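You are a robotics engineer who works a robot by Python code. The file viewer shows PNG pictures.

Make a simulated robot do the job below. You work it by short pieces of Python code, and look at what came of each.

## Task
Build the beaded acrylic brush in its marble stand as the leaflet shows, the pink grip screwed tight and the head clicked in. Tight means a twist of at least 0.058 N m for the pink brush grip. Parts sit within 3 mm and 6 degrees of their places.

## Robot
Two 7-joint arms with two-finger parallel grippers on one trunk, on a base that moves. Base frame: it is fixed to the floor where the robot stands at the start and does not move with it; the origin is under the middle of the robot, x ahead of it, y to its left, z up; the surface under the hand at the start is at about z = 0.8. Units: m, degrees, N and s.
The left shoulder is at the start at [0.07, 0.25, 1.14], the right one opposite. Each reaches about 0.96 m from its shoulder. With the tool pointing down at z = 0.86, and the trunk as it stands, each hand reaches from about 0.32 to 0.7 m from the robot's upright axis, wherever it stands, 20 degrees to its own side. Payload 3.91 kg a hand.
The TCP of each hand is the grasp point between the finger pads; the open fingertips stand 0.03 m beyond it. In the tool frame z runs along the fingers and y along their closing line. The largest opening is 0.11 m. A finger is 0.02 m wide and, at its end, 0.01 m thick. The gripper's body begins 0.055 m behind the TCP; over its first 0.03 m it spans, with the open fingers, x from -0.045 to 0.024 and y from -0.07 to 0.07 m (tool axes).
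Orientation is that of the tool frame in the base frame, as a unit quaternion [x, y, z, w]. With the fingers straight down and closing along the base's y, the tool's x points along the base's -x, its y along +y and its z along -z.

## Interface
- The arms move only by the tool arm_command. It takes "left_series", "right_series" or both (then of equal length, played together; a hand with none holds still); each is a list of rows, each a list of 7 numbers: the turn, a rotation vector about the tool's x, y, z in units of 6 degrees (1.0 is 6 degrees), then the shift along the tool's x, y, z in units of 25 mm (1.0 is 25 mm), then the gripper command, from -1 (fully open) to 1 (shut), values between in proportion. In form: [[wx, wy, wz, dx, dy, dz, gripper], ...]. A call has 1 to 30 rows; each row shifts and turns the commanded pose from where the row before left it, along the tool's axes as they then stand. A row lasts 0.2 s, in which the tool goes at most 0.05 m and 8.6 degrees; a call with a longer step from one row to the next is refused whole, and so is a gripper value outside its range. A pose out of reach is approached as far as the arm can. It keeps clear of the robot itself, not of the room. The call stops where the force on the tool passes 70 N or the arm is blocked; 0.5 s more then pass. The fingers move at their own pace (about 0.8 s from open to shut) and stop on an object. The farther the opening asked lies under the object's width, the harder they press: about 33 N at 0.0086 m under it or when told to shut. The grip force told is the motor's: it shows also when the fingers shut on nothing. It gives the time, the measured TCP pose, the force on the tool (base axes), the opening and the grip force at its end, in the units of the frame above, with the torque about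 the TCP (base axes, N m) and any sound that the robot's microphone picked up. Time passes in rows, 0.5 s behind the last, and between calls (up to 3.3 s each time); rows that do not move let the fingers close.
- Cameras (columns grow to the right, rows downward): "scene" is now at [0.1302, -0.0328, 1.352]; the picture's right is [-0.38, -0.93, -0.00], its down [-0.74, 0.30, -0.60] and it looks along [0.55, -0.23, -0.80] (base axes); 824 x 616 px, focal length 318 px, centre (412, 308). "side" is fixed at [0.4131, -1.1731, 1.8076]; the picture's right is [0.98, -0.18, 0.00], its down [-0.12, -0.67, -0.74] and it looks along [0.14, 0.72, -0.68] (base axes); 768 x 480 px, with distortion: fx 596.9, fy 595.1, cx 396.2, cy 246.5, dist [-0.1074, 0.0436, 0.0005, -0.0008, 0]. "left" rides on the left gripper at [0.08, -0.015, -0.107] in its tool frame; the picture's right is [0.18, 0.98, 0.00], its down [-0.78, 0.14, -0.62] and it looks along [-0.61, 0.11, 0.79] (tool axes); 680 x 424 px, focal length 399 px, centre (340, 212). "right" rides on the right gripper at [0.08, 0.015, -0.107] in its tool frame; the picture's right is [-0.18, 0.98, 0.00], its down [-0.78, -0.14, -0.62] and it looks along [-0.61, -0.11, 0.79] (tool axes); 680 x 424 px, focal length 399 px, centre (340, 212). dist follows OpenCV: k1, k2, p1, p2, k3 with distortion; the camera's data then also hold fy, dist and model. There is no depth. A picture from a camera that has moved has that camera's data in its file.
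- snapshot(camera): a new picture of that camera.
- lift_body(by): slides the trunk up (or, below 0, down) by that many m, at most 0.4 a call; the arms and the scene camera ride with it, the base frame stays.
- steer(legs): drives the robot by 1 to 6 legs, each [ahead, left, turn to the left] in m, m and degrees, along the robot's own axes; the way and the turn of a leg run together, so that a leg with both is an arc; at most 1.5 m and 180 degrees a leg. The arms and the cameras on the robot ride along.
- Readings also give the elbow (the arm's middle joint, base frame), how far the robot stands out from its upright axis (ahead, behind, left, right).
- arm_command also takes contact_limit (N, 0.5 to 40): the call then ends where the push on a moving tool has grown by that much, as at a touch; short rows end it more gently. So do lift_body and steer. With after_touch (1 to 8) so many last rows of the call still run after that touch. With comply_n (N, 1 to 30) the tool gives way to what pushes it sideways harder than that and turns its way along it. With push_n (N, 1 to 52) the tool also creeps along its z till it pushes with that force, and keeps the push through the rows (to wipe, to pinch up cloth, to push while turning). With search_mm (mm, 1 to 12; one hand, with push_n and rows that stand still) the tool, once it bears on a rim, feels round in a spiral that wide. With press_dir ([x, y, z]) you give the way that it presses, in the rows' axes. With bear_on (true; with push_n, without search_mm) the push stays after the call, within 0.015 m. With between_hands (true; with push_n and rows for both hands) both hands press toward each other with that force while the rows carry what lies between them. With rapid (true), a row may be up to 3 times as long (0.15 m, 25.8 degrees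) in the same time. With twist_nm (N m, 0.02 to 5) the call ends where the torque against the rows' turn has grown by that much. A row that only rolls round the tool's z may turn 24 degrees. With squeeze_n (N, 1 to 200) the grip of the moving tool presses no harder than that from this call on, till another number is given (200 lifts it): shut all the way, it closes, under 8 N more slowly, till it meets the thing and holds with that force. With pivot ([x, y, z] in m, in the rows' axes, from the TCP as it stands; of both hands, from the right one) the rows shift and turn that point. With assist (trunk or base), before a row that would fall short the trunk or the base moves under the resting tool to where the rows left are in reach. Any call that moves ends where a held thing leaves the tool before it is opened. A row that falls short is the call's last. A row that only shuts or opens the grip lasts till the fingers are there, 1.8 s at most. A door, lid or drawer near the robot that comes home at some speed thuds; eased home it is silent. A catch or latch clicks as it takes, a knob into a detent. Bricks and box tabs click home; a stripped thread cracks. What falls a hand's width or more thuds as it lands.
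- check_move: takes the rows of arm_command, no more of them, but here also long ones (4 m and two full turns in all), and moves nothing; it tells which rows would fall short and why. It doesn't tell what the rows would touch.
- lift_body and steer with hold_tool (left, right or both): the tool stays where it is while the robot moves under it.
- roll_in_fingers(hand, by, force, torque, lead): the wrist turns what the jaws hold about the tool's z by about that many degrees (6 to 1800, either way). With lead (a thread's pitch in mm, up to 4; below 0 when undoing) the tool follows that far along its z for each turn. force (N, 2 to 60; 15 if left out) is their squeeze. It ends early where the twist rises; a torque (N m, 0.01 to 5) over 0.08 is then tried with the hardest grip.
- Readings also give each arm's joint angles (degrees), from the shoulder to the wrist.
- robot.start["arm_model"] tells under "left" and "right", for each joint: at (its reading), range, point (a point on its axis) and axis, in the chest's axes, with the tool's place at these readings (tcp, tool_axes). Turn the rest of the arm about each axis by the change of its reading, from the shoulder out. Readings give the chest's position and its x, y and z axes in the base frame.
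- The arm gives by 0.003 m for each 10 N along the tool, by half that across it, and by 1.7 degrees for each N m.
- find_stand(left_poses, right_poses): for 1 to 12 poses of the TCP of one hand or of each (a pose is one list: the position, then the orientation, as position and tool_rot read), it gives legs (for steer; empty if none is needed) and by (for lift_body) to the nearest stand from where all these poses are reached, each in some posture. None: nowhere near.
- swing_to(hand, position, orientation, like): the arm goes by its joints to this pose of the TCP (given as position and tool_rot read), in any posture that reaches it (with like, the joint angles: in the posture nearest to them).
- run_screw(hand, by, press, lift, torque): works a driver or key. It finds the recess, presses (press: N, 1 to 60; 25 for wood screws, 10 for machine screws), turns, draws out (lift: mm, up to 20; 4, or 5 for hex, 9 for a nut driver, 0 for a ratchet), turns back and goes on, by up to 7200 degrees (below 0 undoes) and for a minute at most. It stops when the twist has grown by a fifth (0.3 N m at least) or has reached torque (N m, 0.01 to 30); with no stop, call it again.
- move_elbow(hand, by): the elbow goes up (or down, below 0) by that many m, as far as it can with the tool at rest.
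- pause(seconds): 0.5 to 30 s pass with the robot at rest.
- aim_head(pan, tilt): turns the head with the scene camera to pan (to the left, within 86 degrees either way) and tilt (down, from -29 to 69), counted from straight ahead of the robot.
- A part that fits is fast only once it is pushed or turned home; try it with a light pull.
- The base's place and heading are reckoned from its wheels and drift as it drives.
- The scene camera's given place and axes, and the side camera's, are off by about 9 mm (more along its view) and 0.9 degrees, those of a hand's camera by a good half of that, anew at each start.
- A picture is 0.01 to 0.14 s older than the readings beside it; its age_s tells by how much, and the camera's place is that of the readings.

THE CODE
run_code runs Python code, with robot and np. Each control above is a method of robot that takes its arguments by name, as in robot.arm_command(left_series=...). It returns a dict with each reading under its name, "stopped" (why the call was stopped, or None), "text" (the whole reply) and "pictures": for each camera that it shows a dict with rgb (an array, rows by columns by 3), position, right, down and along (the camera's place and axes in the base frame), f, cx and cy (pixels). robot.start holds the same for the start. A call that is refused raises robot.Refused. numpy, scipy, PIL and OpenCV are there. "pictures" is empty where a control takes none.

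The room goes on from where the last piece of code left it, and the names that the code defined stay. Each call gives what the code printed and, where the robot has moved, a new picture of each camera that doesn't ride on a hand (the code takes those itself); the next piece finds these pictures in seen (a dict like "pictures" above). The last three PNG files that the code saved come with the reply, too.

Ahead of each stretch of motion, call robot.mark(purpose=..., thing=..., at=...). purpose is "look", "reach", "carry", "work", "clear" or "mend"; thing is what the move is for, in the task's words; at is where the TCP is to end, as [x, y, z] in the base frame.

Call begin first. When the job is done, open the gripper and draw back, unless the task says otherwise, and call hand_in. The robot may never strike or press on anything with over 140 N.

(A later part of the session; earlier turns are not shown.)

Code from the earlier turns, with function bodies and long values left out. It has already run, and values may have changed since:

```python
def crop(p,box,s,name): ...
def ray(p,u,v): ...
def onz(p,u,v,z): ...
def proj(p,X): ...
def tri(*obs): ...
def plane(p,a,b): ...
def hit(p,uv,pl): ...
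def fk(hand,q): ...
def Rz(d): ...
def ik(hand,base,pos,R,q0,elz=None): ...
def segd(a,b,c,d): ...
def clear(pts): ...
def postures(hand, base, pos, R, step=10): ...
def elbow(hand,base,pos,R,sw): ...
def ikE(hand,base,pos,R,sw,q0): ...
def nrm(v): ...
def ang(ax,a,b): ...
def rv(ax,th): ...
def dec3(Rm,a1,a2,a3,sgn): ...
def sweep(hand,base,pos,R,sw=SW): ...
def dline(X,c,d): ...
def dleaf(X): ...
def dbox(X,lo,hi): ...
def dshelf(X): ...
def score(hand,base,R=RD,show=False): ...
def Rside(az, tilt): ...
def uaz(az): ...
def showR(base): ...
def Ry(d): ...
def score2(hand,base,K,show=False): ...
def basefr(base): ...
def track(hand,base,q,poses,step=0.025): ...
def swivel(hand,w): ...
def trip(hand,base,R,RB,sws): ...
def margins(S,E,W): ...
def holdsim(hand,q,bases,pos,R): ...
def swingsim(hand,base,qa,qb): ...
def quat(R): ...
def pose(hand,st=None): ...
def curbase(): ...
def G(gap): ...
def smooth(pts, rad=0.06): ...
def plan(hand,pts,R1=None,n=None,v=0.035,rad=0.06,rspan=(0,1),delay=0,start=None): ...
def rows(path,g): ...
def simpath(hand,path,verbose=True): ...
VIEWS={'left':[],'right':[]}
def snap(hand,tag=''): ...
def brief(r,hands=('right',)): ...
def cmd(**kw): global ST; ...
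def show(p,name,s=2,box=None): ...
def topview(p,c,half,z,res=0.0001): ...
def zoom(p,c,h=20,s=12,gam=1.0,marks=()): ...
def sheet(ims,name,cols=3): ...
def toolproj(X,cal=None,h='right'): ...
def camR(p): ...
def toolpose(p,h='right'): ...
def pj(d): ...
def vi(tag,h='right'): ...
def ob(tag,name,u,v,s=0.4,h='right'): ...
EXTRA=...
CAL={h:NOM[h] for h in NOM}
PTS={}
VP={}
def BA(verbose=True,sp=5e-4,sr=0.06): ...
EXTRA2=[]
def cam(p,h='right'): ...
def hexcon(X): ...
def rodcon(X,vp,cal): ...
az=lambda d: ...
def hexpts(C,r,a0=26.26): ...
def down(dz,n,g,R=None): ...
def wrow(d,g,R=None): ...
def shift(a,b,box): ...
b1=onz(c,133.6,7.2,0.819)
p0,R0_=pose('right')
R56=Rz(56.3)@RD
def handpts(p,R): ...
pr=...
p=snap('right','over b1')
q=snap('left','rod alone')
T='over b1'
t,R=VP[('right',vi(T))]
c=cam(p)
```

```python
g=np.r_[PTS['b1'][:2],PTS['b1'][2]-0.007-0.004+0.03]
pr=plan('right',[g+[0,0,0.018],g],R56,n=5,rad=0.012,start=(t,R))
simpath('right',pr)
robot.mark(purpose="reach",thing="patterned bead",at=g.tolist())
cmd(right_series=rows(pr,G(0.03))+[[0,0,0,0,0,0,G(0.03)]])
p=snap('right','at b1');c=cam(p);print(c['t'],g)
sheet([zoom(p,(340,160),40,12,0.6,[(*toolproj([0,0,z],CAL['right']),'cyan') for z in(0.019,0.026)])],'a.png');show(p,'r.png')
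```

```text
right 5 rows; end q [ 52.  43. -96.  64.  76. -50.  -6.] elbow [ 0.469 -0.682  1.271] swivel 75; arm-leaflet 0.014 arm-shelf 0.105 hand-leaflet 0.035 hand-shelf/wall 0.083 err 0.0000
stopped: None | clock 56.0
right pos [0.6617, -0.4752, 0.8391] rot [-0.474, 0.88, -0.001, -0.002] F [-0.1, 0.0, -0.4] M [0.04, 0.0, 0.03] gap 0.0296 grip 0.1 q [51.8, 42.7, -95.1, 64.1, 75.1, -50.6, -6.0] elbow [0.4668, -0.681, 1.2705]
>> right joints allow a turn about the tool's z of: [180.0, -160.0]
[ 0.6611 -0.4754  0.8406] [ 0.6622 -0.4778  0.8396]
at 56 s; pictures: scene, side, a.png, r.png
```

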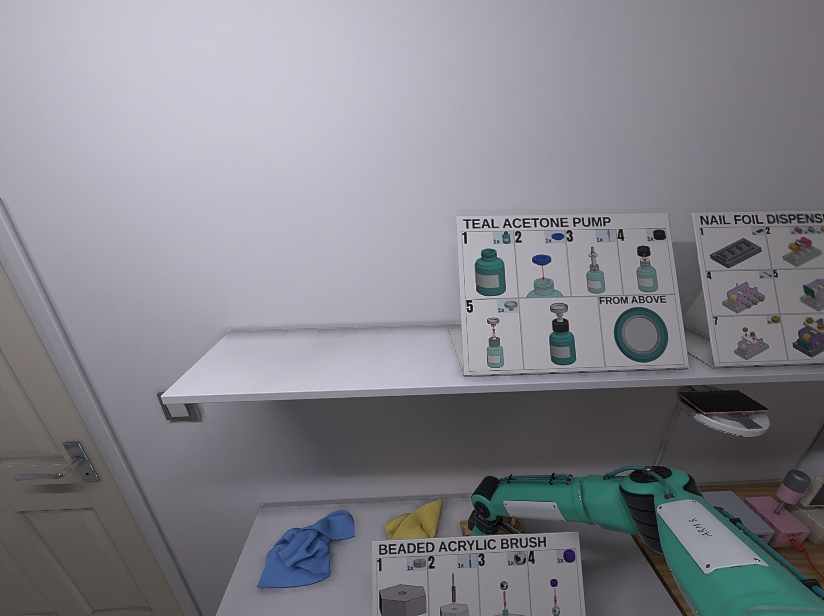

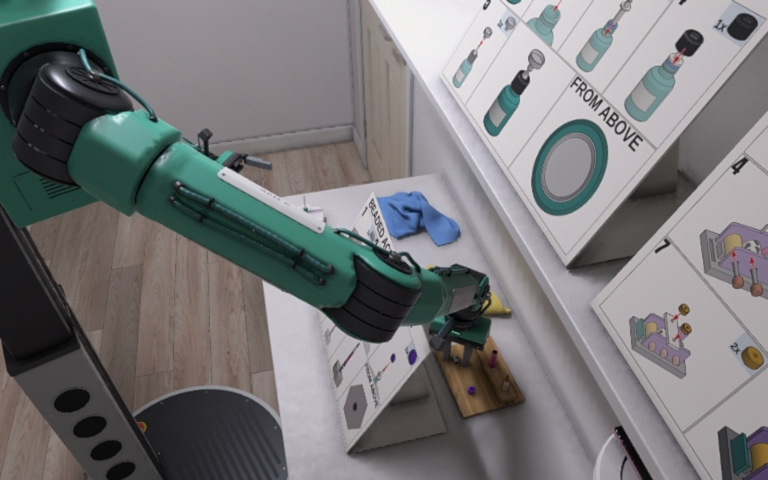

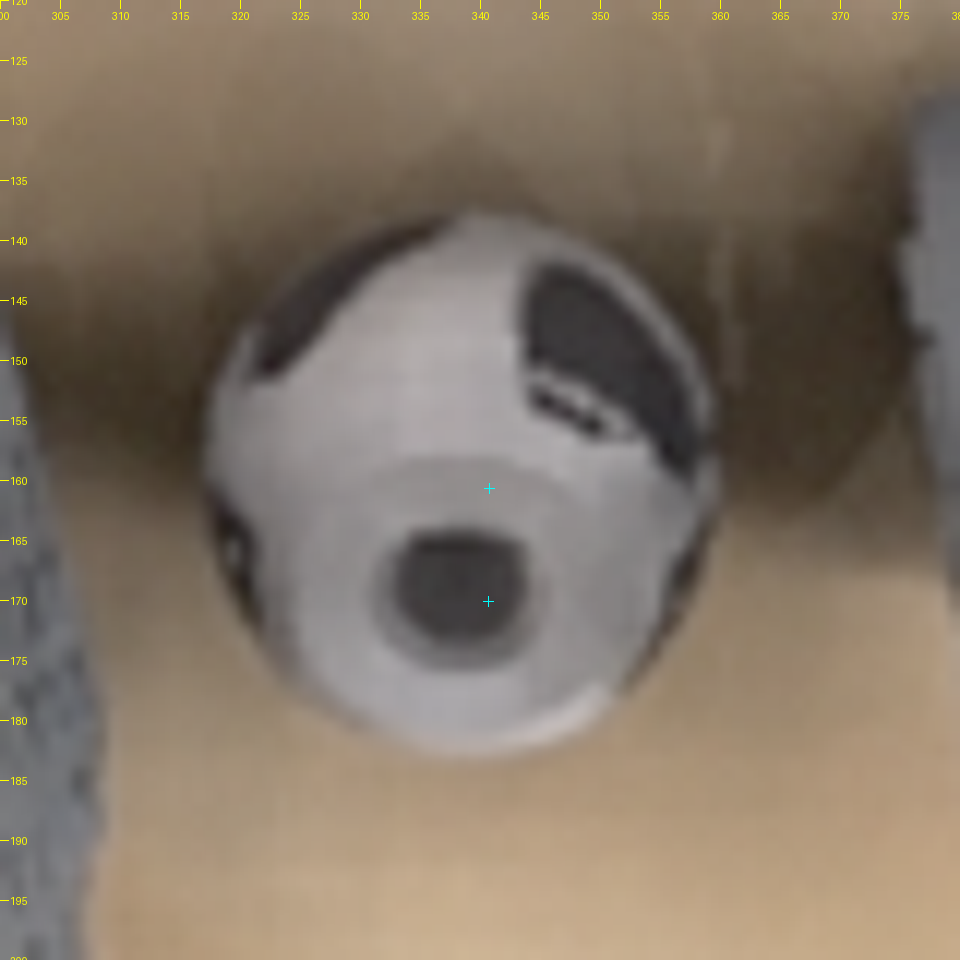

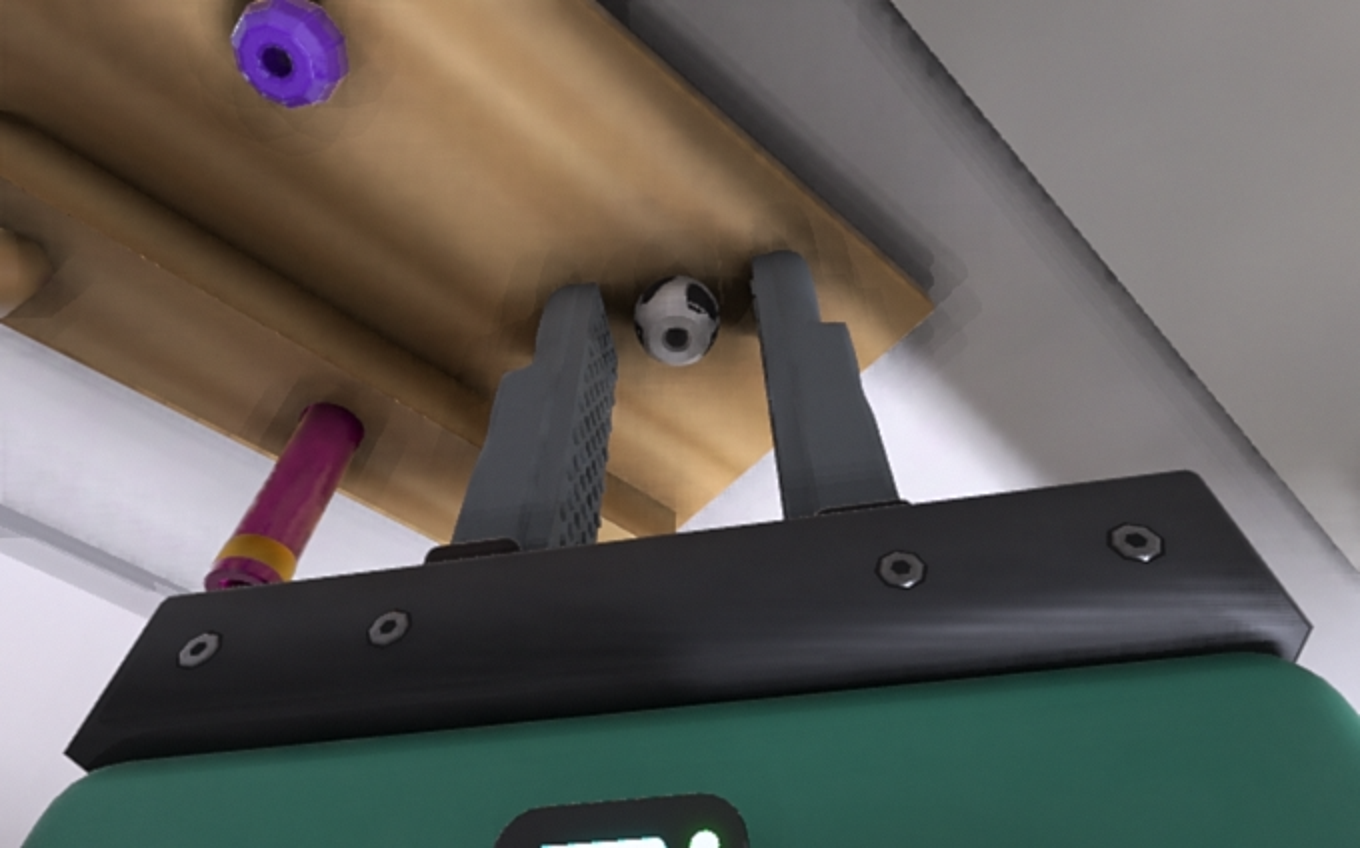

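```python
cmd(right_series=[[0,0,0,0,-0.0009/0.025,0,G(0.022)],[0,0,0,0,0,0,G(0.022)]])
p=snap('right','at b1 b');c=cam(p)
sheet([zoom(p,(340,160),40,12,0.6,[(*toolproj([0,0,z],CAL['right']),'cyan') for z in(0.019,0.026)])],'a.png')
```

```text
stopped: None | clock 56.8
right pos [0.6628, -0.477, 0.8387] rot [-0.471, 0.882, 0.0, -0.003] F [0.3, -0.4, -0.3] M [0.01, -0.02, -0.03] gap 0.0218 grip 0.1 q [51.8, 42.6, -95.0, 63.9, 75.3, -50.6, -5.8] elbow [0.4668, -0.681, 1.2705]
>> right joints allow a turn about the tool's z of: [180.0, -160.0]
at 57 s; pictures: scene, side, a.png
```

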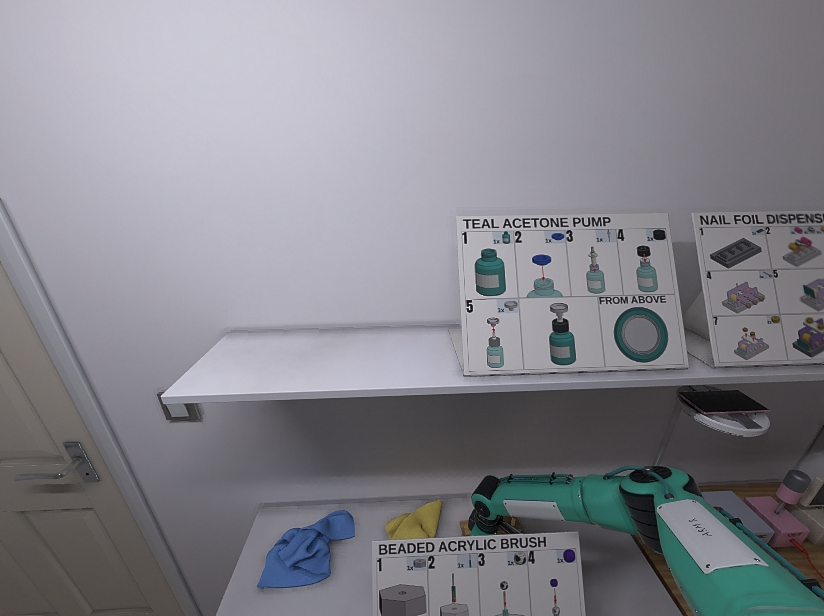

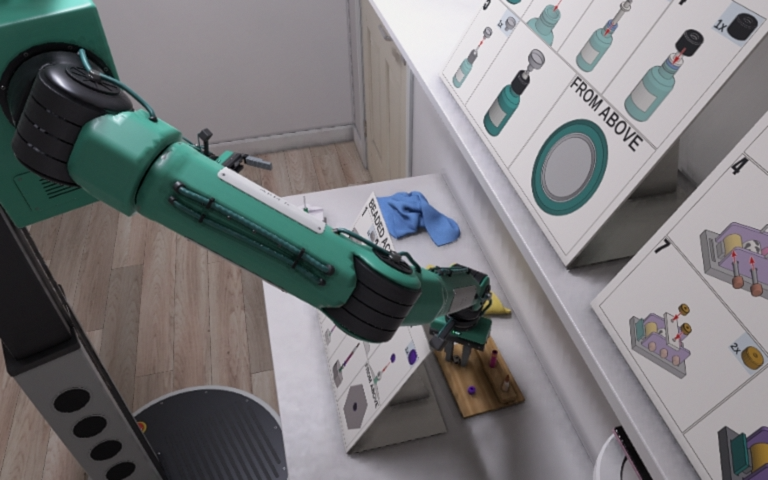

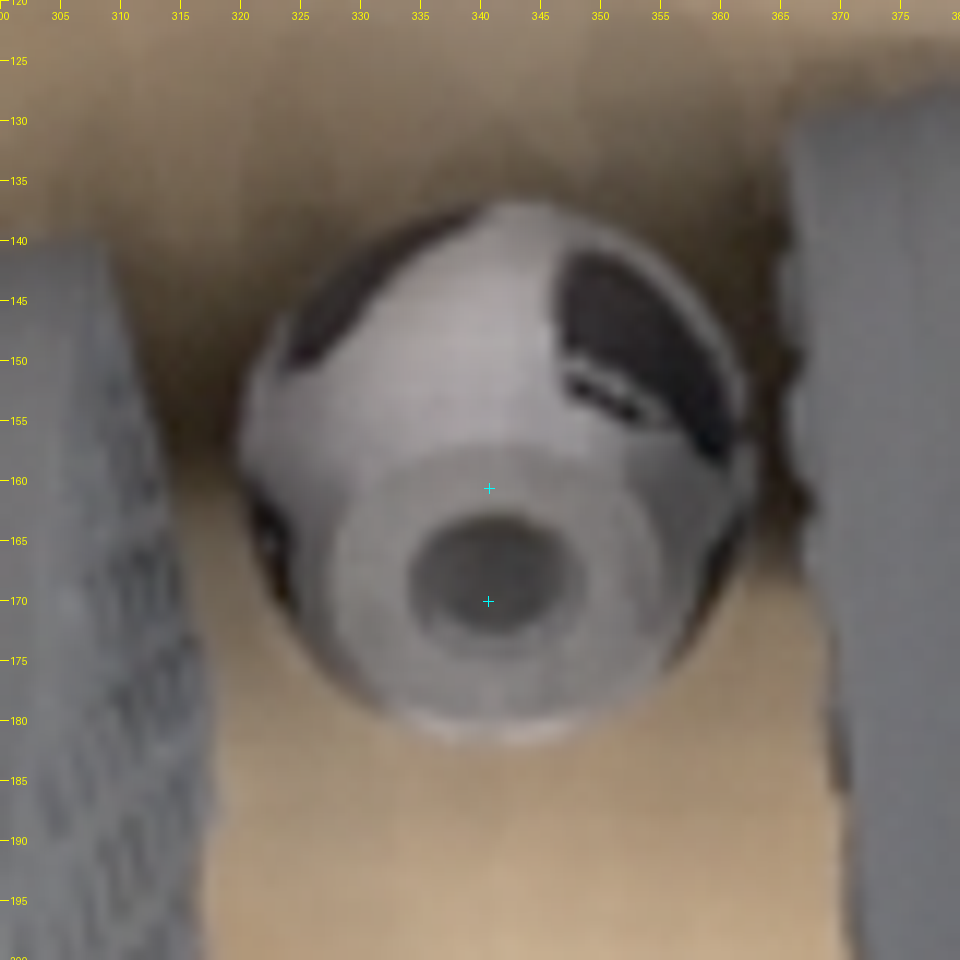

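```python
cmd(right_series=[[0,0,0,0,0,0,1]],squeeze_n=16)
p=snap('right','b1 gripped');c=cam(p)
sheet([zoom(p,(340,160),40,12,0.6,[(*toolproj([0,0,z],CAL['right']),'cyan') for z in(0.019,0.026)])],'a.png')
pa=VIEWS['right'][vi('at b1')]
sheet([zoom(pa,cc,20,9,0.6) for cc in[(140,30),(467,152),(338,258),(3,58)]]+[zoom(p,cc,20,9,0.6) for cc in[(143,30),(469,152),(341,258),(3,58)]],'b.png',4)
```

```text
stopped: None | clock 57.8
right pos [0.6631, -0.4774, 0.839] rot [-0.47, 0.882, -0.003, -0.002] F [0.5, -0.2, -0.9] M [0.04, 0.03, 0.06] gap 0.0152 grip 15.8 q [51.8, 42.7, -95.0, 64.1, 75.0, -50.6, -5.6] elbow [0.4663, -0.6846, 1.2732]
>> right joints allow a turn about the tool's z of: [180.0, -160.0]
at 58 s; pictures: scene, side, a.png, b.png
```

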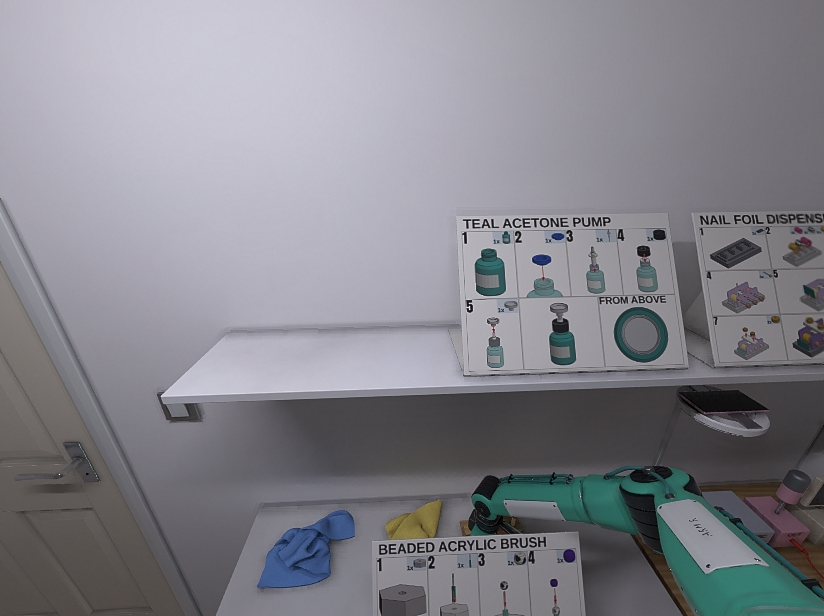

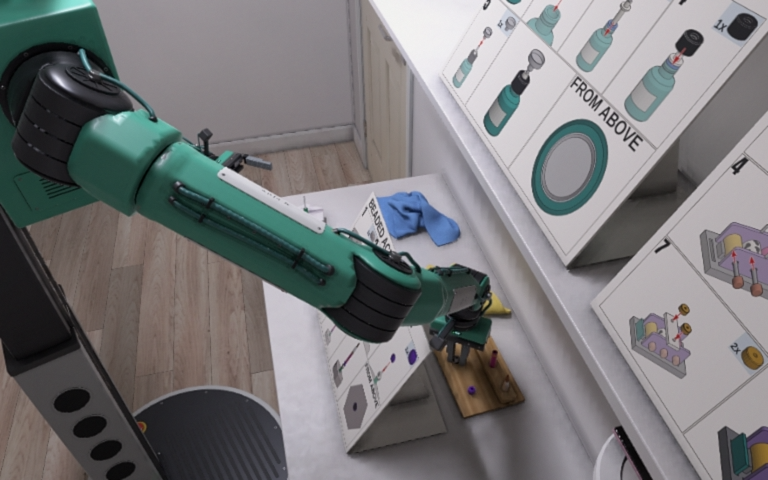

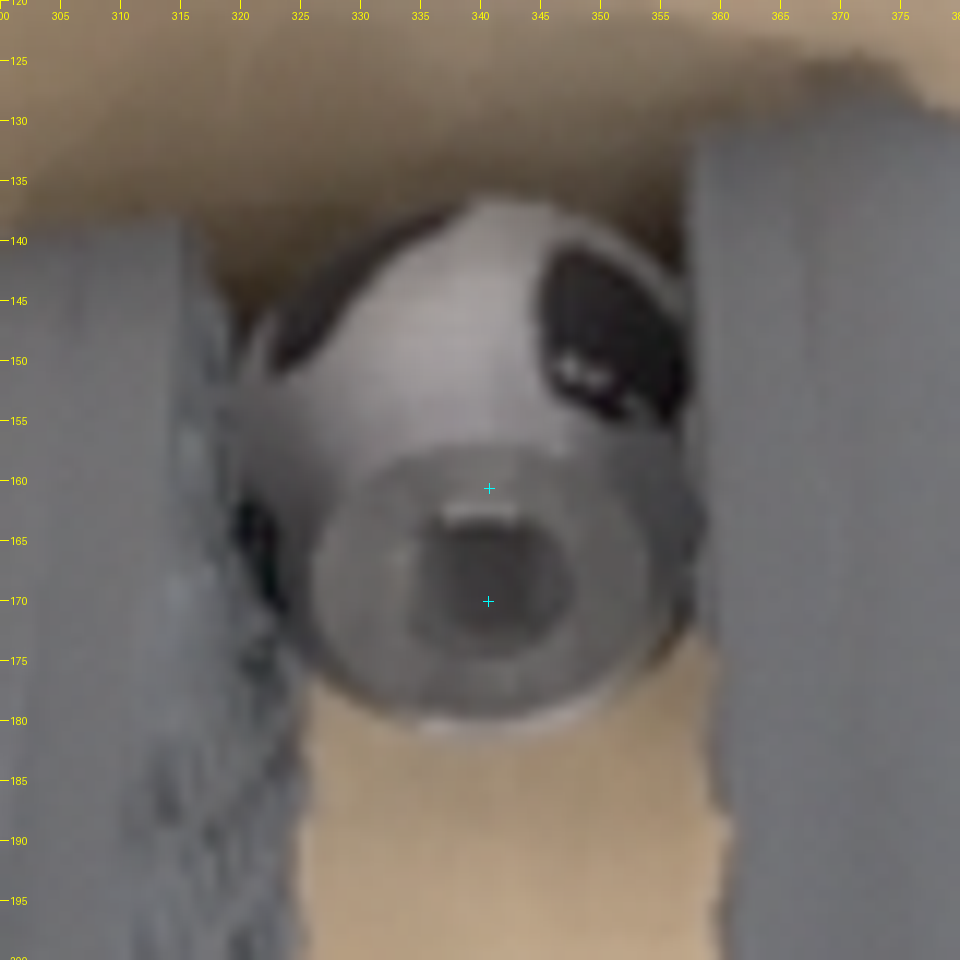

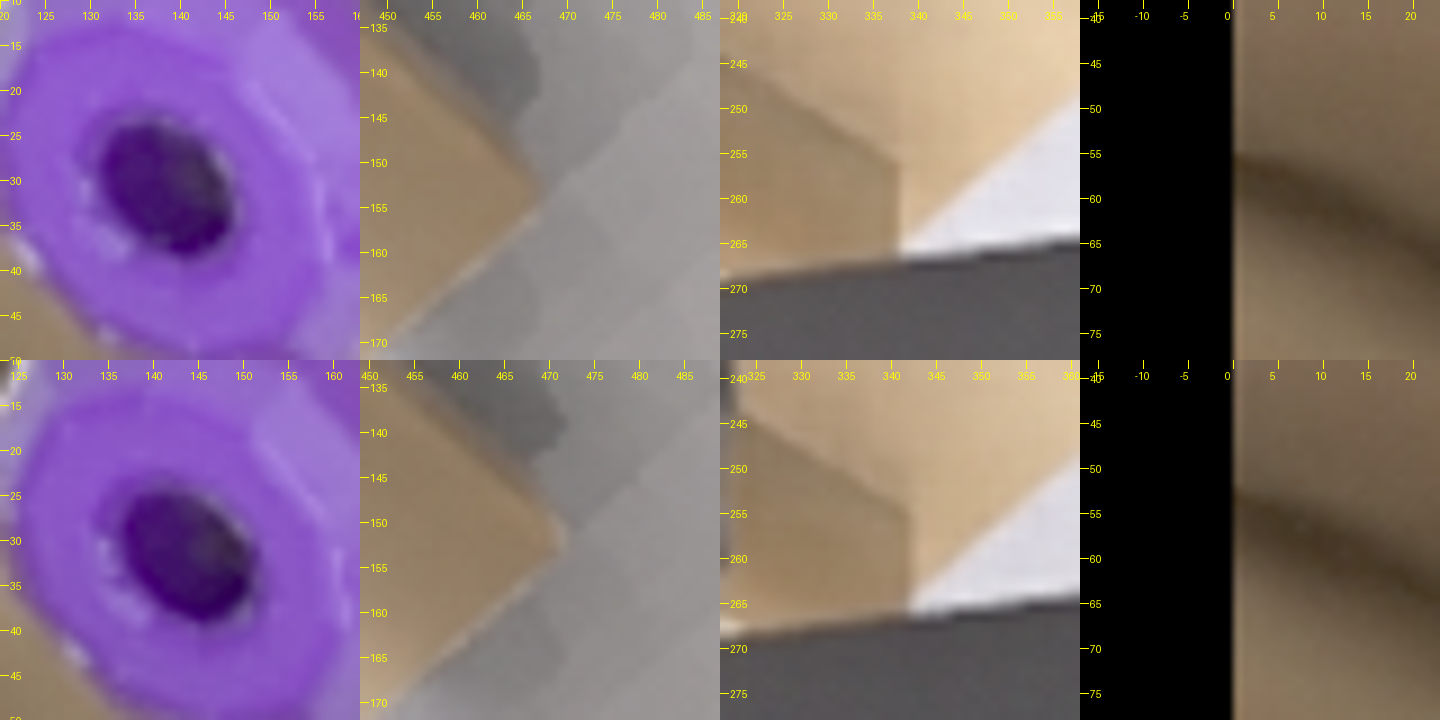

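```python
for n,u,v,s_ in[('b1',338.3,169.7,.3),('b2',138.2,31.4,.5),('trayD',467.8,153.5,.8),('rackB',338,256.3,.6)]: ob('at b1',n,u,v,s_)
ob('over b1','trayD',459.3,106.3,.8);ob('lane','b2',16.2,52.2,.5)
EXTRA.append(lambda X:[(X['trayD'][2]-X['trayA'][2])/3e-4])
s=BA(False,sp=8e-4,sr=0.15)
t,R=VP[('right',vi('at b1'))];print(R.T@(PTS['b1']-t),PTS['b1'],PTS['b2'])
def intool(u,v,z):
    d=CAL['right'][1]@np.array([(u-340)/399.3,(v-212)/399.3,1]);o=CAL['right'][0];return o+d*(z-o[2])/d[2]
B1T=intool(340,168.3,(R.T@(PTS['b1']-t))[2]);print(B1T)
p0,_=pose('right');H=PTS['hole']
pr=plan('right',[p0+[0,0,0.04],(0.70,-0.39,0.92),(0.70,-0.14,0.935),(0.61,-0.035,0.945),(H[0]+0.06,H[1]-0.01,0.95),(H[0],H[1],0.95)],R56,rad=0.04,n=26)
simpath('right',pr)
robot.mark(purpose="carry",thing="patterned bead",at=pr[-1][0].tolist())
cmd(right_series=rows(pr,1)+[[0,0,0,0,0,0,1]]*2)
p=snap('right','b1 over pin');show(p,'r.png');q=snap('left','b1 over pin');show(q,'l.png',6,(240,30,400,230))
```

```text
[ 0.0006 -0.0008  0.0185] [ 0.6619 -0.4775  0.8213] [ 0.6719 -0.5565  0.8212]
[ 0.0011 -0.0001  0.0185]
right 26 rows; end q [  60.  -10. -101.   58.   67.  -71.   42.] elbow [ 0.424 -0.325  1.265] swivel 100; arm-leaflet 0.022 arm-shelf 0.069 hand-leaflet 0.032 hand-shelf/wall 0.033 err 0.0000
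stopped: None | clock 64.2
right pos [0.3943, 0.0214, 0.9511] rot [-0.474, 0.88, 0.001, -0.001] F [0.1, 0.2, -0.5] M [0.02, 0.01, 0.01] gap 0.0152 grip 15.9 q [61.1, -9.1, -101.0, 60.9, 66.9, -71.7, 42.4] elbow [0.4291, -0.331, 1.2654]
>> right joints allow a turn about the tool's z of: [140.0, -210.0]
at 64 s; pictures: scene, side, r.png, l.png
```

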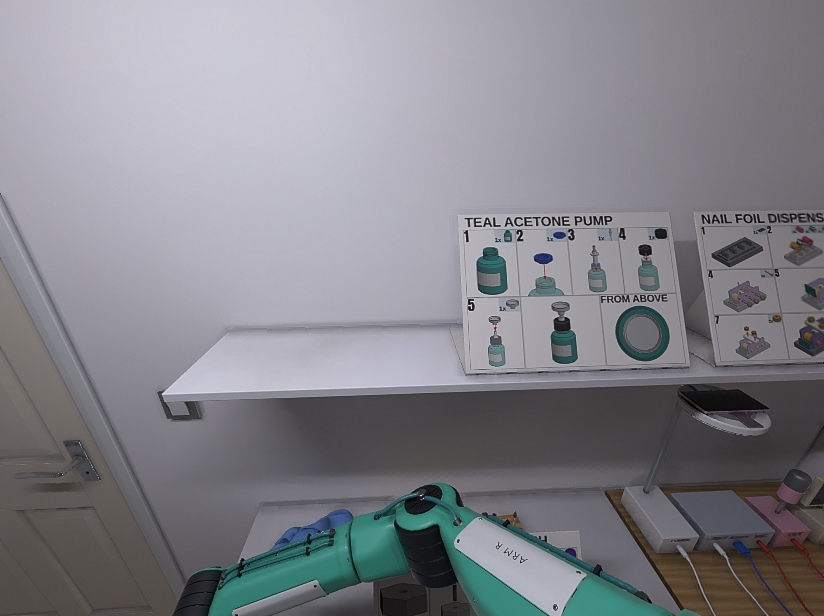

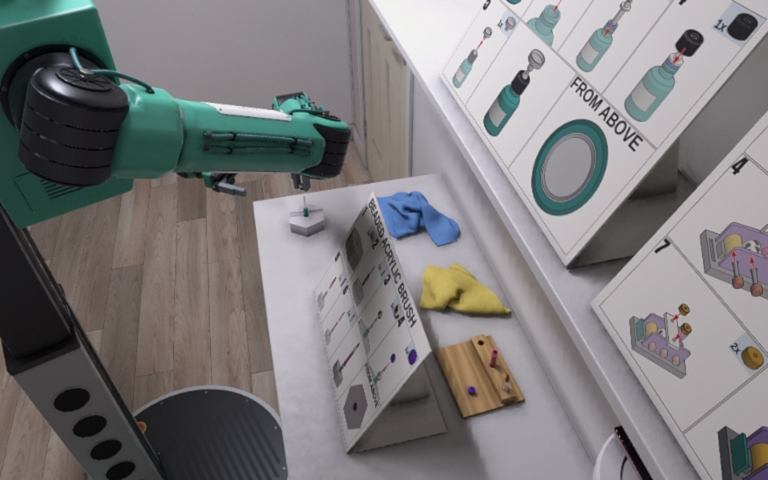

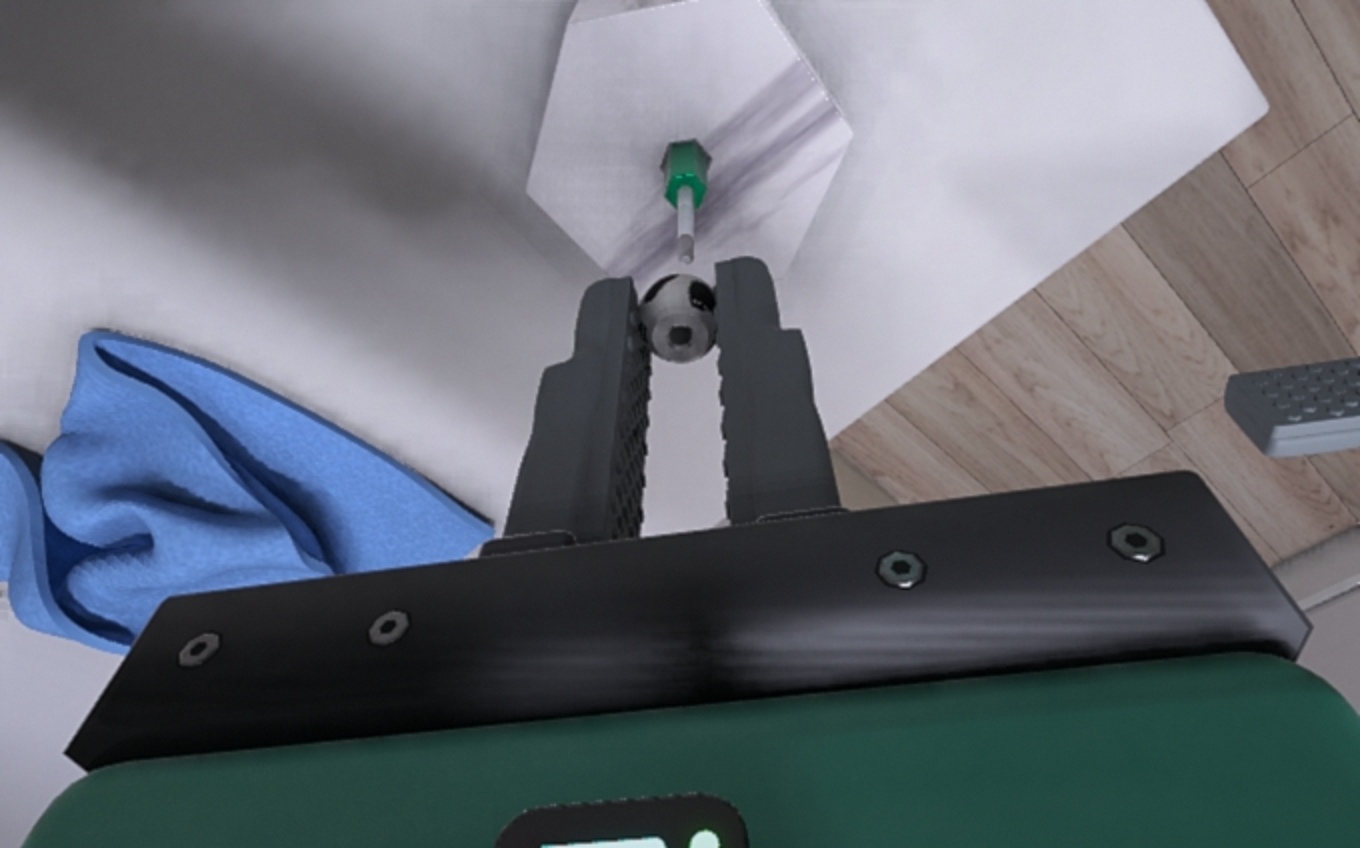

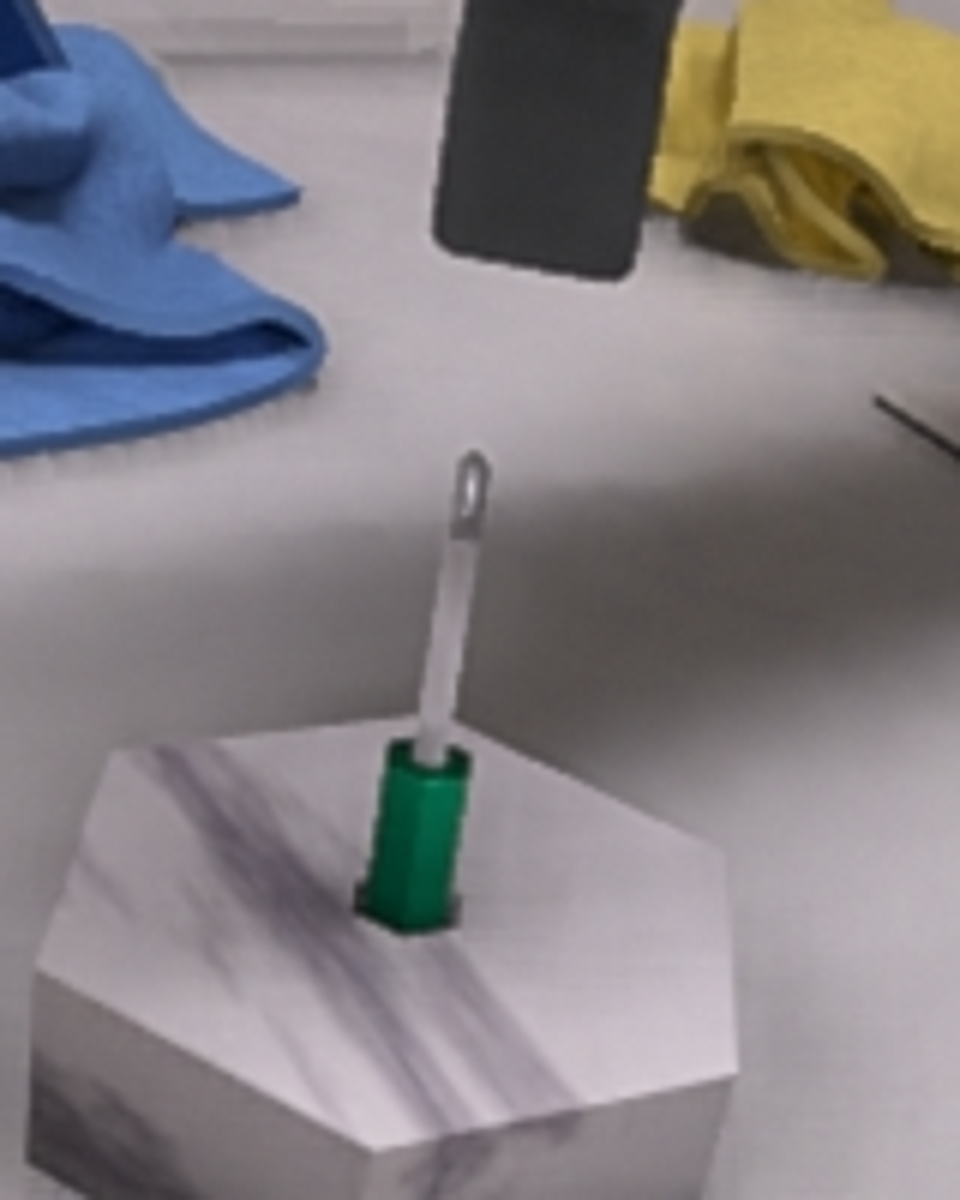

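```python
sheet([zoom(p,(342,125),14,17,0.8),zoom(p,(340,165),14,17,0.6),zoom(q,(319,110),14,17,0.8),zoom(q,(318,66),14,17,.8),zoom(q,(340,68),14,17,.8),zoom(p,(343,92),14,17,0.8)],'a.png',3)
sheet([zoom(p,cc,14,12,0.8) for cc in[(263,96),(287,10),(426,66)]]+[zoom(q,cc,14,12,0.8) for cc in[(246,192),(302,221),(363,209),(311,157),(361,172)]],'b.png',4)
```

```text
at 64 s; pictures: a.png, b.png
```

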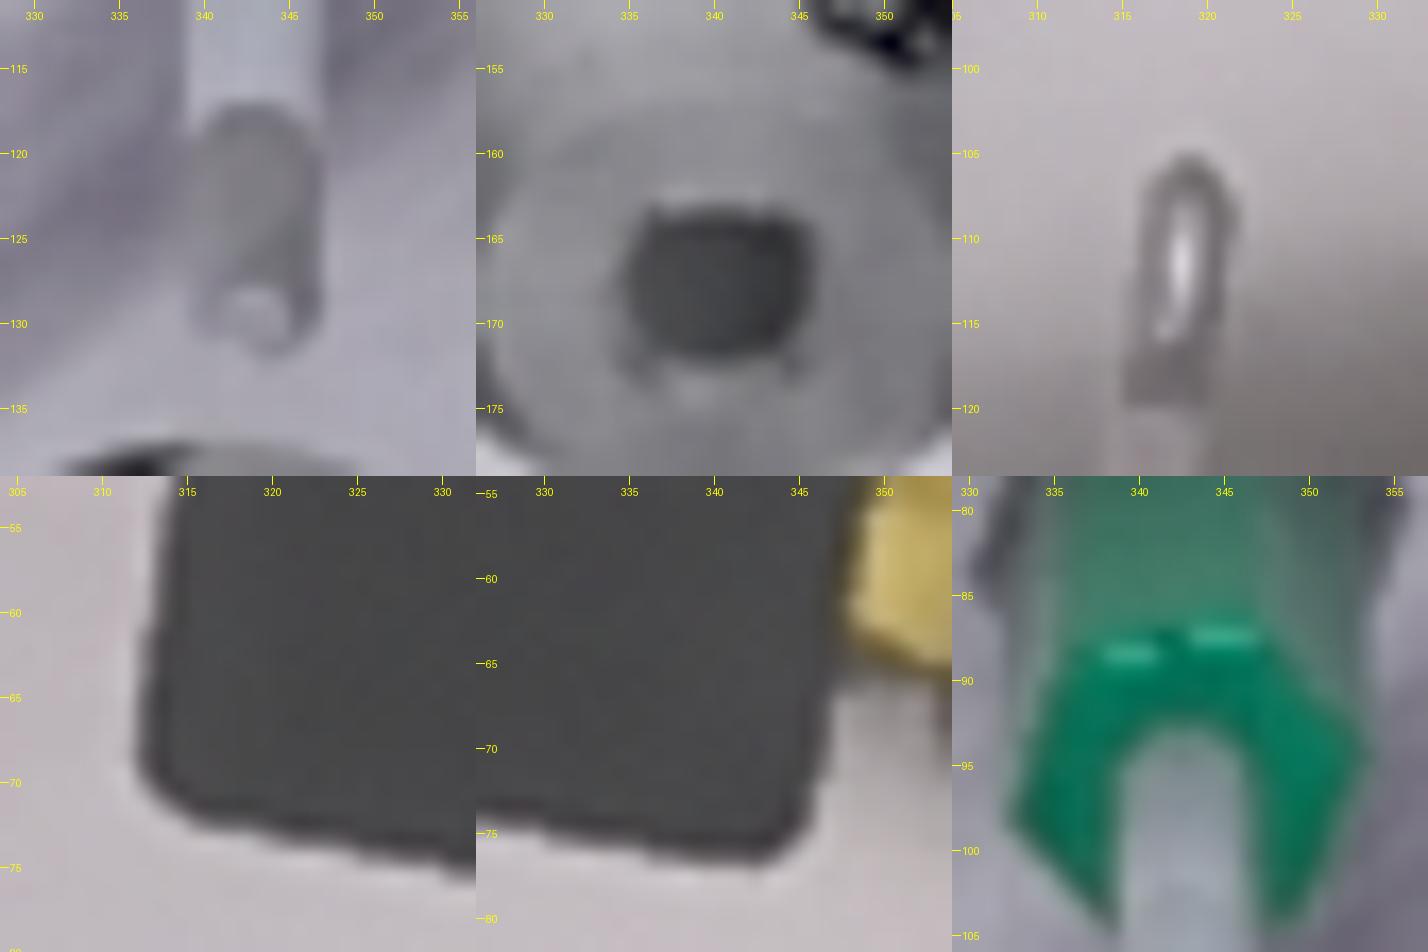

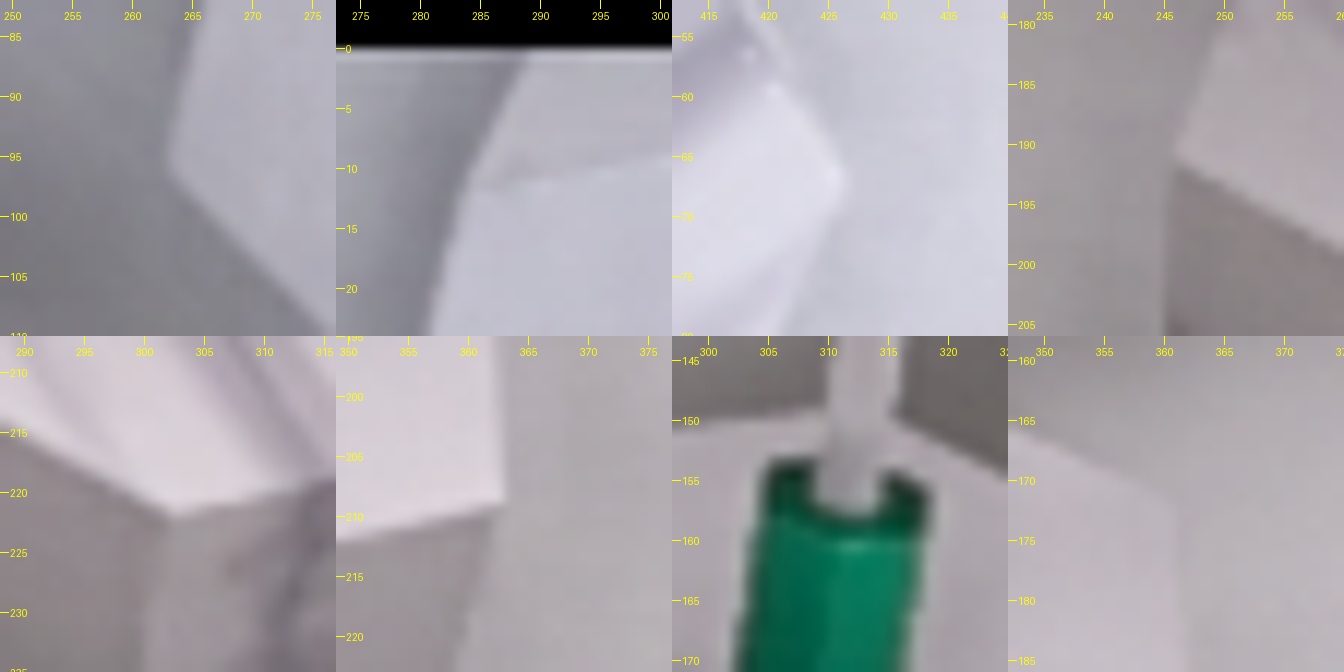

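```python
T='b1 over pin'
for n,u,v,s_ in[('tip1',343.1,129.9,.3),('sh1',342.8,96.3,.4),('V326',262.7,96,.4),('V266',284,11.8,.6),('V146',427,66.7,.5)]: ob(T,n,u,v,s_)
for n,u,v,s_ in[('tip1',318.9,105.7,.3),('sh1',311.6,156.6,.4),('V86',245.8,191.3,.4),('V146',302.3,222,.4),('V206',363.1,208.8,.3),('V266',361,171.7,.6),('f1',328.4,75,.3)]: ob(T,n,u,v,s_,'left')
PTS['f1']=pose('right')[0]+pose('right')[1]@np.array([0,0.014,0.03])
def fcon(name,tag,gap):
    def fn(X,vp,cal):
        t,R=vp[('right',vi(tag))];d=R.T@(X[name]-t);return [d[0]/3e-4,(d[1]-gap/2-0.007)/2e-3,(d[2]-0.03)/7e-4]
    return fn
EXTRA2.append(fcon('f1',T,0.0152))
EXTRA.append(lambda X:[(np.linalg.norm(X['tip1']-X['sh1'])-np.linalg.norm(X['tip0']-X['sh0']))/2e-4])
s=BA(False,sp=8e-4,sr=0.15);print(2*s.cost,len(s.fun)-len(s.x),s.x[:14].round(2))
t,R=VP[('right',vi(T))]
print('t',t,R[:,2],'tip',PTS['tip1'],'sh',PTS['sh1'],'hole',PTS['hole'])
print('tip in tool',R.T@(PTS['tip1']-t),'finger',R.T@(PTS['f1']-t))
t2,R2=VP[('right',vi('at b1'))];B1T=intool(340.1,168.3,(R2.T@(PTS['b1']-t2))[2]);B1B=B1T+[0,0,0.0143];print(B1T,'world offset',PTS['tip1']-(t+R@B1B))
```

```text
71.18632900383612 130 [ 2.02  0.45 -6.04  0.39 -0.21  0.01  4.99 -0.94 -0.26  0.37 -0.19  0.11
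 -0.3   0.68]
t [0.3943 0.0202 0.9528] [-0.0044 -0.0015 -1.    ] tip [0.3953 0.0228 0.8943] sh [0.3951 0.0225 0.854 ] hole [0.3949 0.0226 0.8318]
tip in tool [-0.0029  0.0004  0.0584] finger [-0.0001  0.0168  0.0308]
[ 0.0012 -0.      0.0184] world offset [ 0.0018  0.0036 -0.0258]
at 64 s; pictures: none, as the robot has not moved
```

```python
d=PTS['tip1']-(t+R@B1B)+[0,0,0.004]
robot.mark(purpose="carry",thing="patterned bead",at=(t+d).tolist())
cmd(right_series=[wrow([d[0]*.5,d[1]*.5,d[2]*.3],1),wrow([d[0]*.5,d[1]*.5,d[2]*.4],1),wrow([0,0,d[2]*.2],1),wrow([0,0,d[2]*.1],1),wrow([0,0,0],1)])
p=snap('right','b1 near');q=snap('left','b1 near')
sheet([zoom(p,(342,125),28,12,0.8),zoom(q,(322,110),28,12,0.8)],'a.png',3)
cr=cam(p)
sheet([zoom(p,proj(cr,PTS[n]),14,12,0.8,[proj(cr,PTS[n])]) for n in('V326','V266','V206','V146')],'b.png',4)
```

```text
stopped: None | clock 65.5
right pos [0.3958, 0.0246, 0.9299] rot [-0.474, 0.88, 0.001, -0.001] F [0.2, -0.3, -1.2] M [0.03, 0.0, -0.01] gap 0.0152 grip 16.0 q [59.5, -11.0, -102.1, 55.9, 67.1, -69.3, 40.2] elbow [0.4172, -0.3251, 1.2568]
>> right joints allow a turn about the tool's z of: [140.0, -210.0]
at 66 s; pictures: scene, side, a.png, b.png
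```

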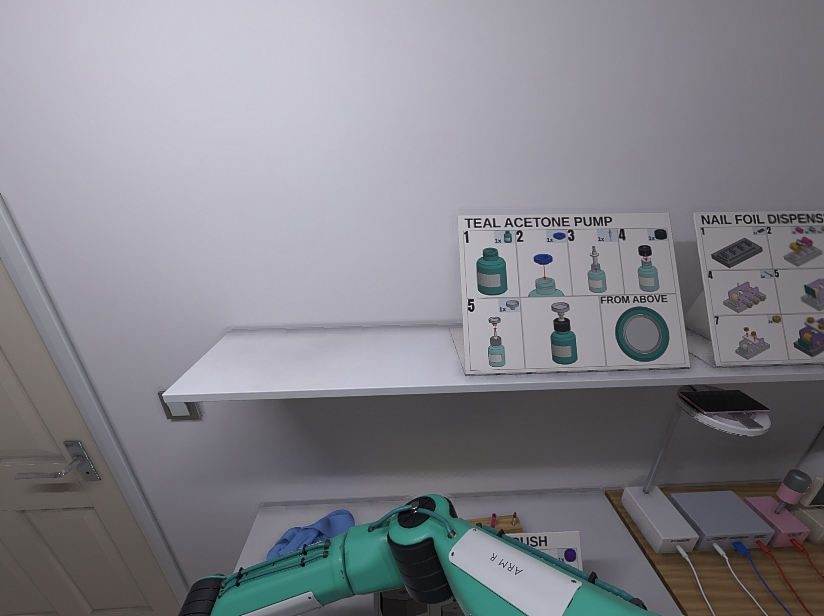

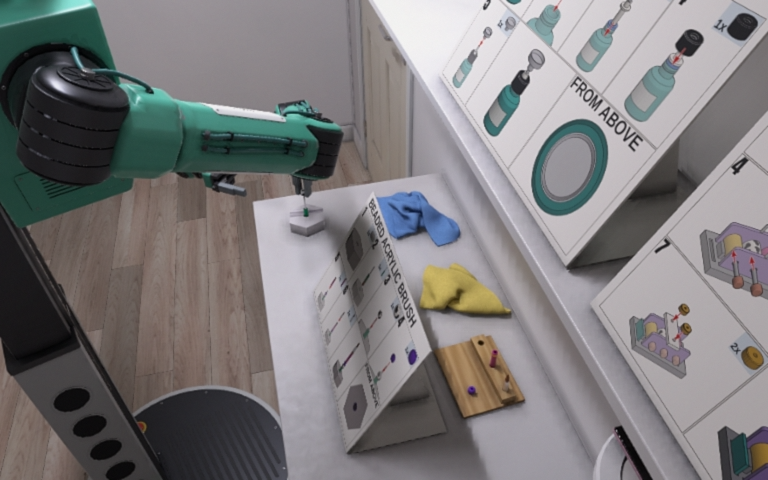

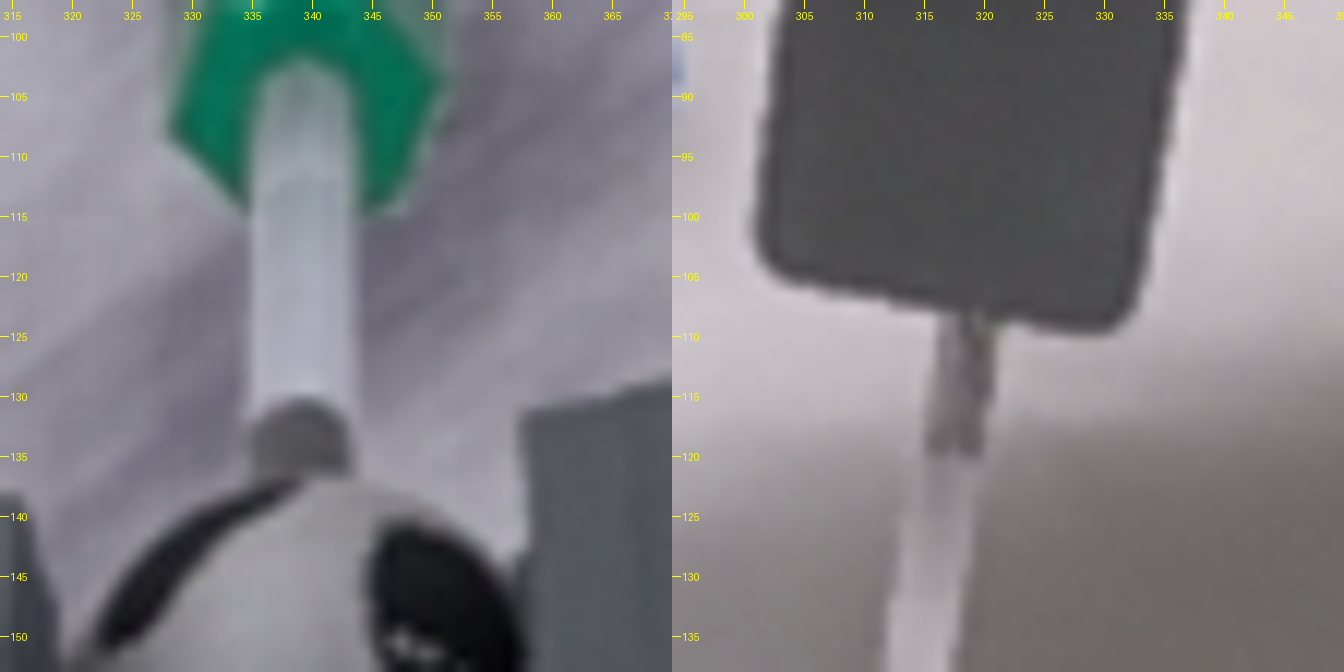

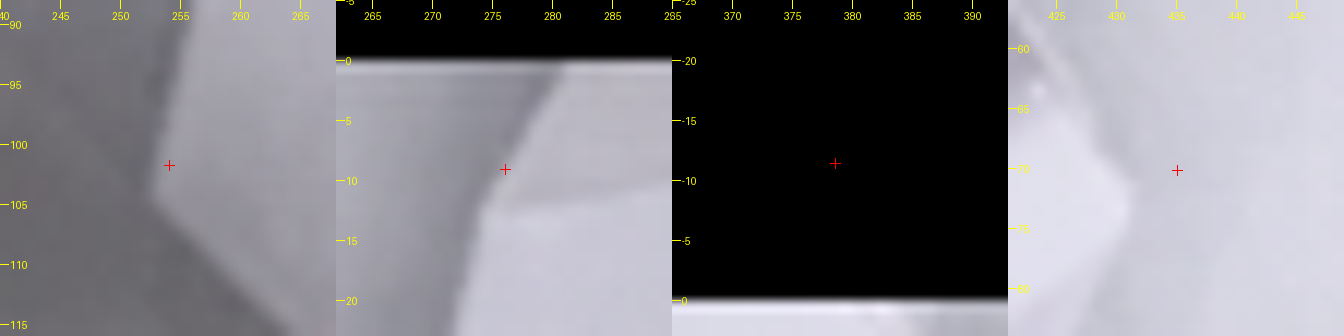

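```python
T='b1 near'
for n,u,v,s_ in[('sh1',339.4,105.8,.3),('V326',252.4,104.6,.4),('V266',274,13,.6),('V146',431.6,72.8,.5)]: ob(T,n,u,v,s_)
sh=shift(VIEWS['left'][vi('b1 over pin','left')],q,(240,185,370,260));print(sh)
for n,u,v,s_ in[('tip1',318.9,105.7,.3),('sh1',311.6,156.6,.4),('V86',245.8,191.3,.4),('V146',302.3,222,.4),('V206',363.1,208.8,.3),('V266',361,171.7,.6)]: ob(T,n,u+sh[0],v+sh[1],s_,'left')
ob(T,'f2',316.4,108,.3,'left');PTS['f2']=pose('right')[0]+pose('right')[1]@np.array([0,0.016,0.03])
EXTRA2.append(fcon('f2',T,0.0152))
s=BA(False,sp=8e-4,sr=0.15);print(2*s.cost,len(s.fun)-len(s.x))
t,R=VP[('right',vi(T))]
print('tip - bead bottom, tool axes',R.T@(PTS['tip1']-t)-B1B,'finger',R.T@(PTS['f2']-t),'tip px',proj(cam(p),PTS['tip1']))
```

```text
[ 0.0037 -0.0276]
83.08567205255875 152
tip - bead bottom, tool axes [ 0.0004 -0.0005  0.0032] finger [0.     0.0161 0.0304] tip px [338.9998 145.5837]
at 66 s; pictures: none, as the robot has not moved
```

```python
robot.mark(purpose="carry",thing="patterned bead",at=(t-[0,0,0.0435]).tolist())
cmd(right_series=[[0,0,0,0.0004/0.025,-0.0005/0.025,0.001/0.025,1]]+down(0.008,5,1)+down(0.037,9,1),contact_limit=4)
p=snap('right','b1 down');q=snap('left','b1 down')
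sheet([zoom(p,(342,170),55,6,0.7),zoom(q,(315,140),55,6,0.8)],'a.png',3)
```

```text
stopped: stopped in row 15 (right hand): the force on the tool changed by as much as was asked; the commanded pose now lies on the row's line, as far along as the tool got | clock 69.4
right pos [0.3966, 0.024, 0.8857] rot [-0.474, 0.88, 0.0, -0.001] F [-0.7, -0.9, 0.9] M [0.03, 0.01, -0.02] gap 0.0152 grip 15.3 q [55.2, -13.5, -102.6, 47.7, 65.6, -65.6, 36.1] elbow [0.3948, -0.3141, 1.2374]
>> right joints allow a turn about the tool's z of: [140.0, -210.0]
>> stopped in row 15 (right hand): the force on the tool changed by as much as was asked; the commanded pose now lies on the row's line, as far along as the tool got
at 69 s; pictures: scene, side, a.png
```

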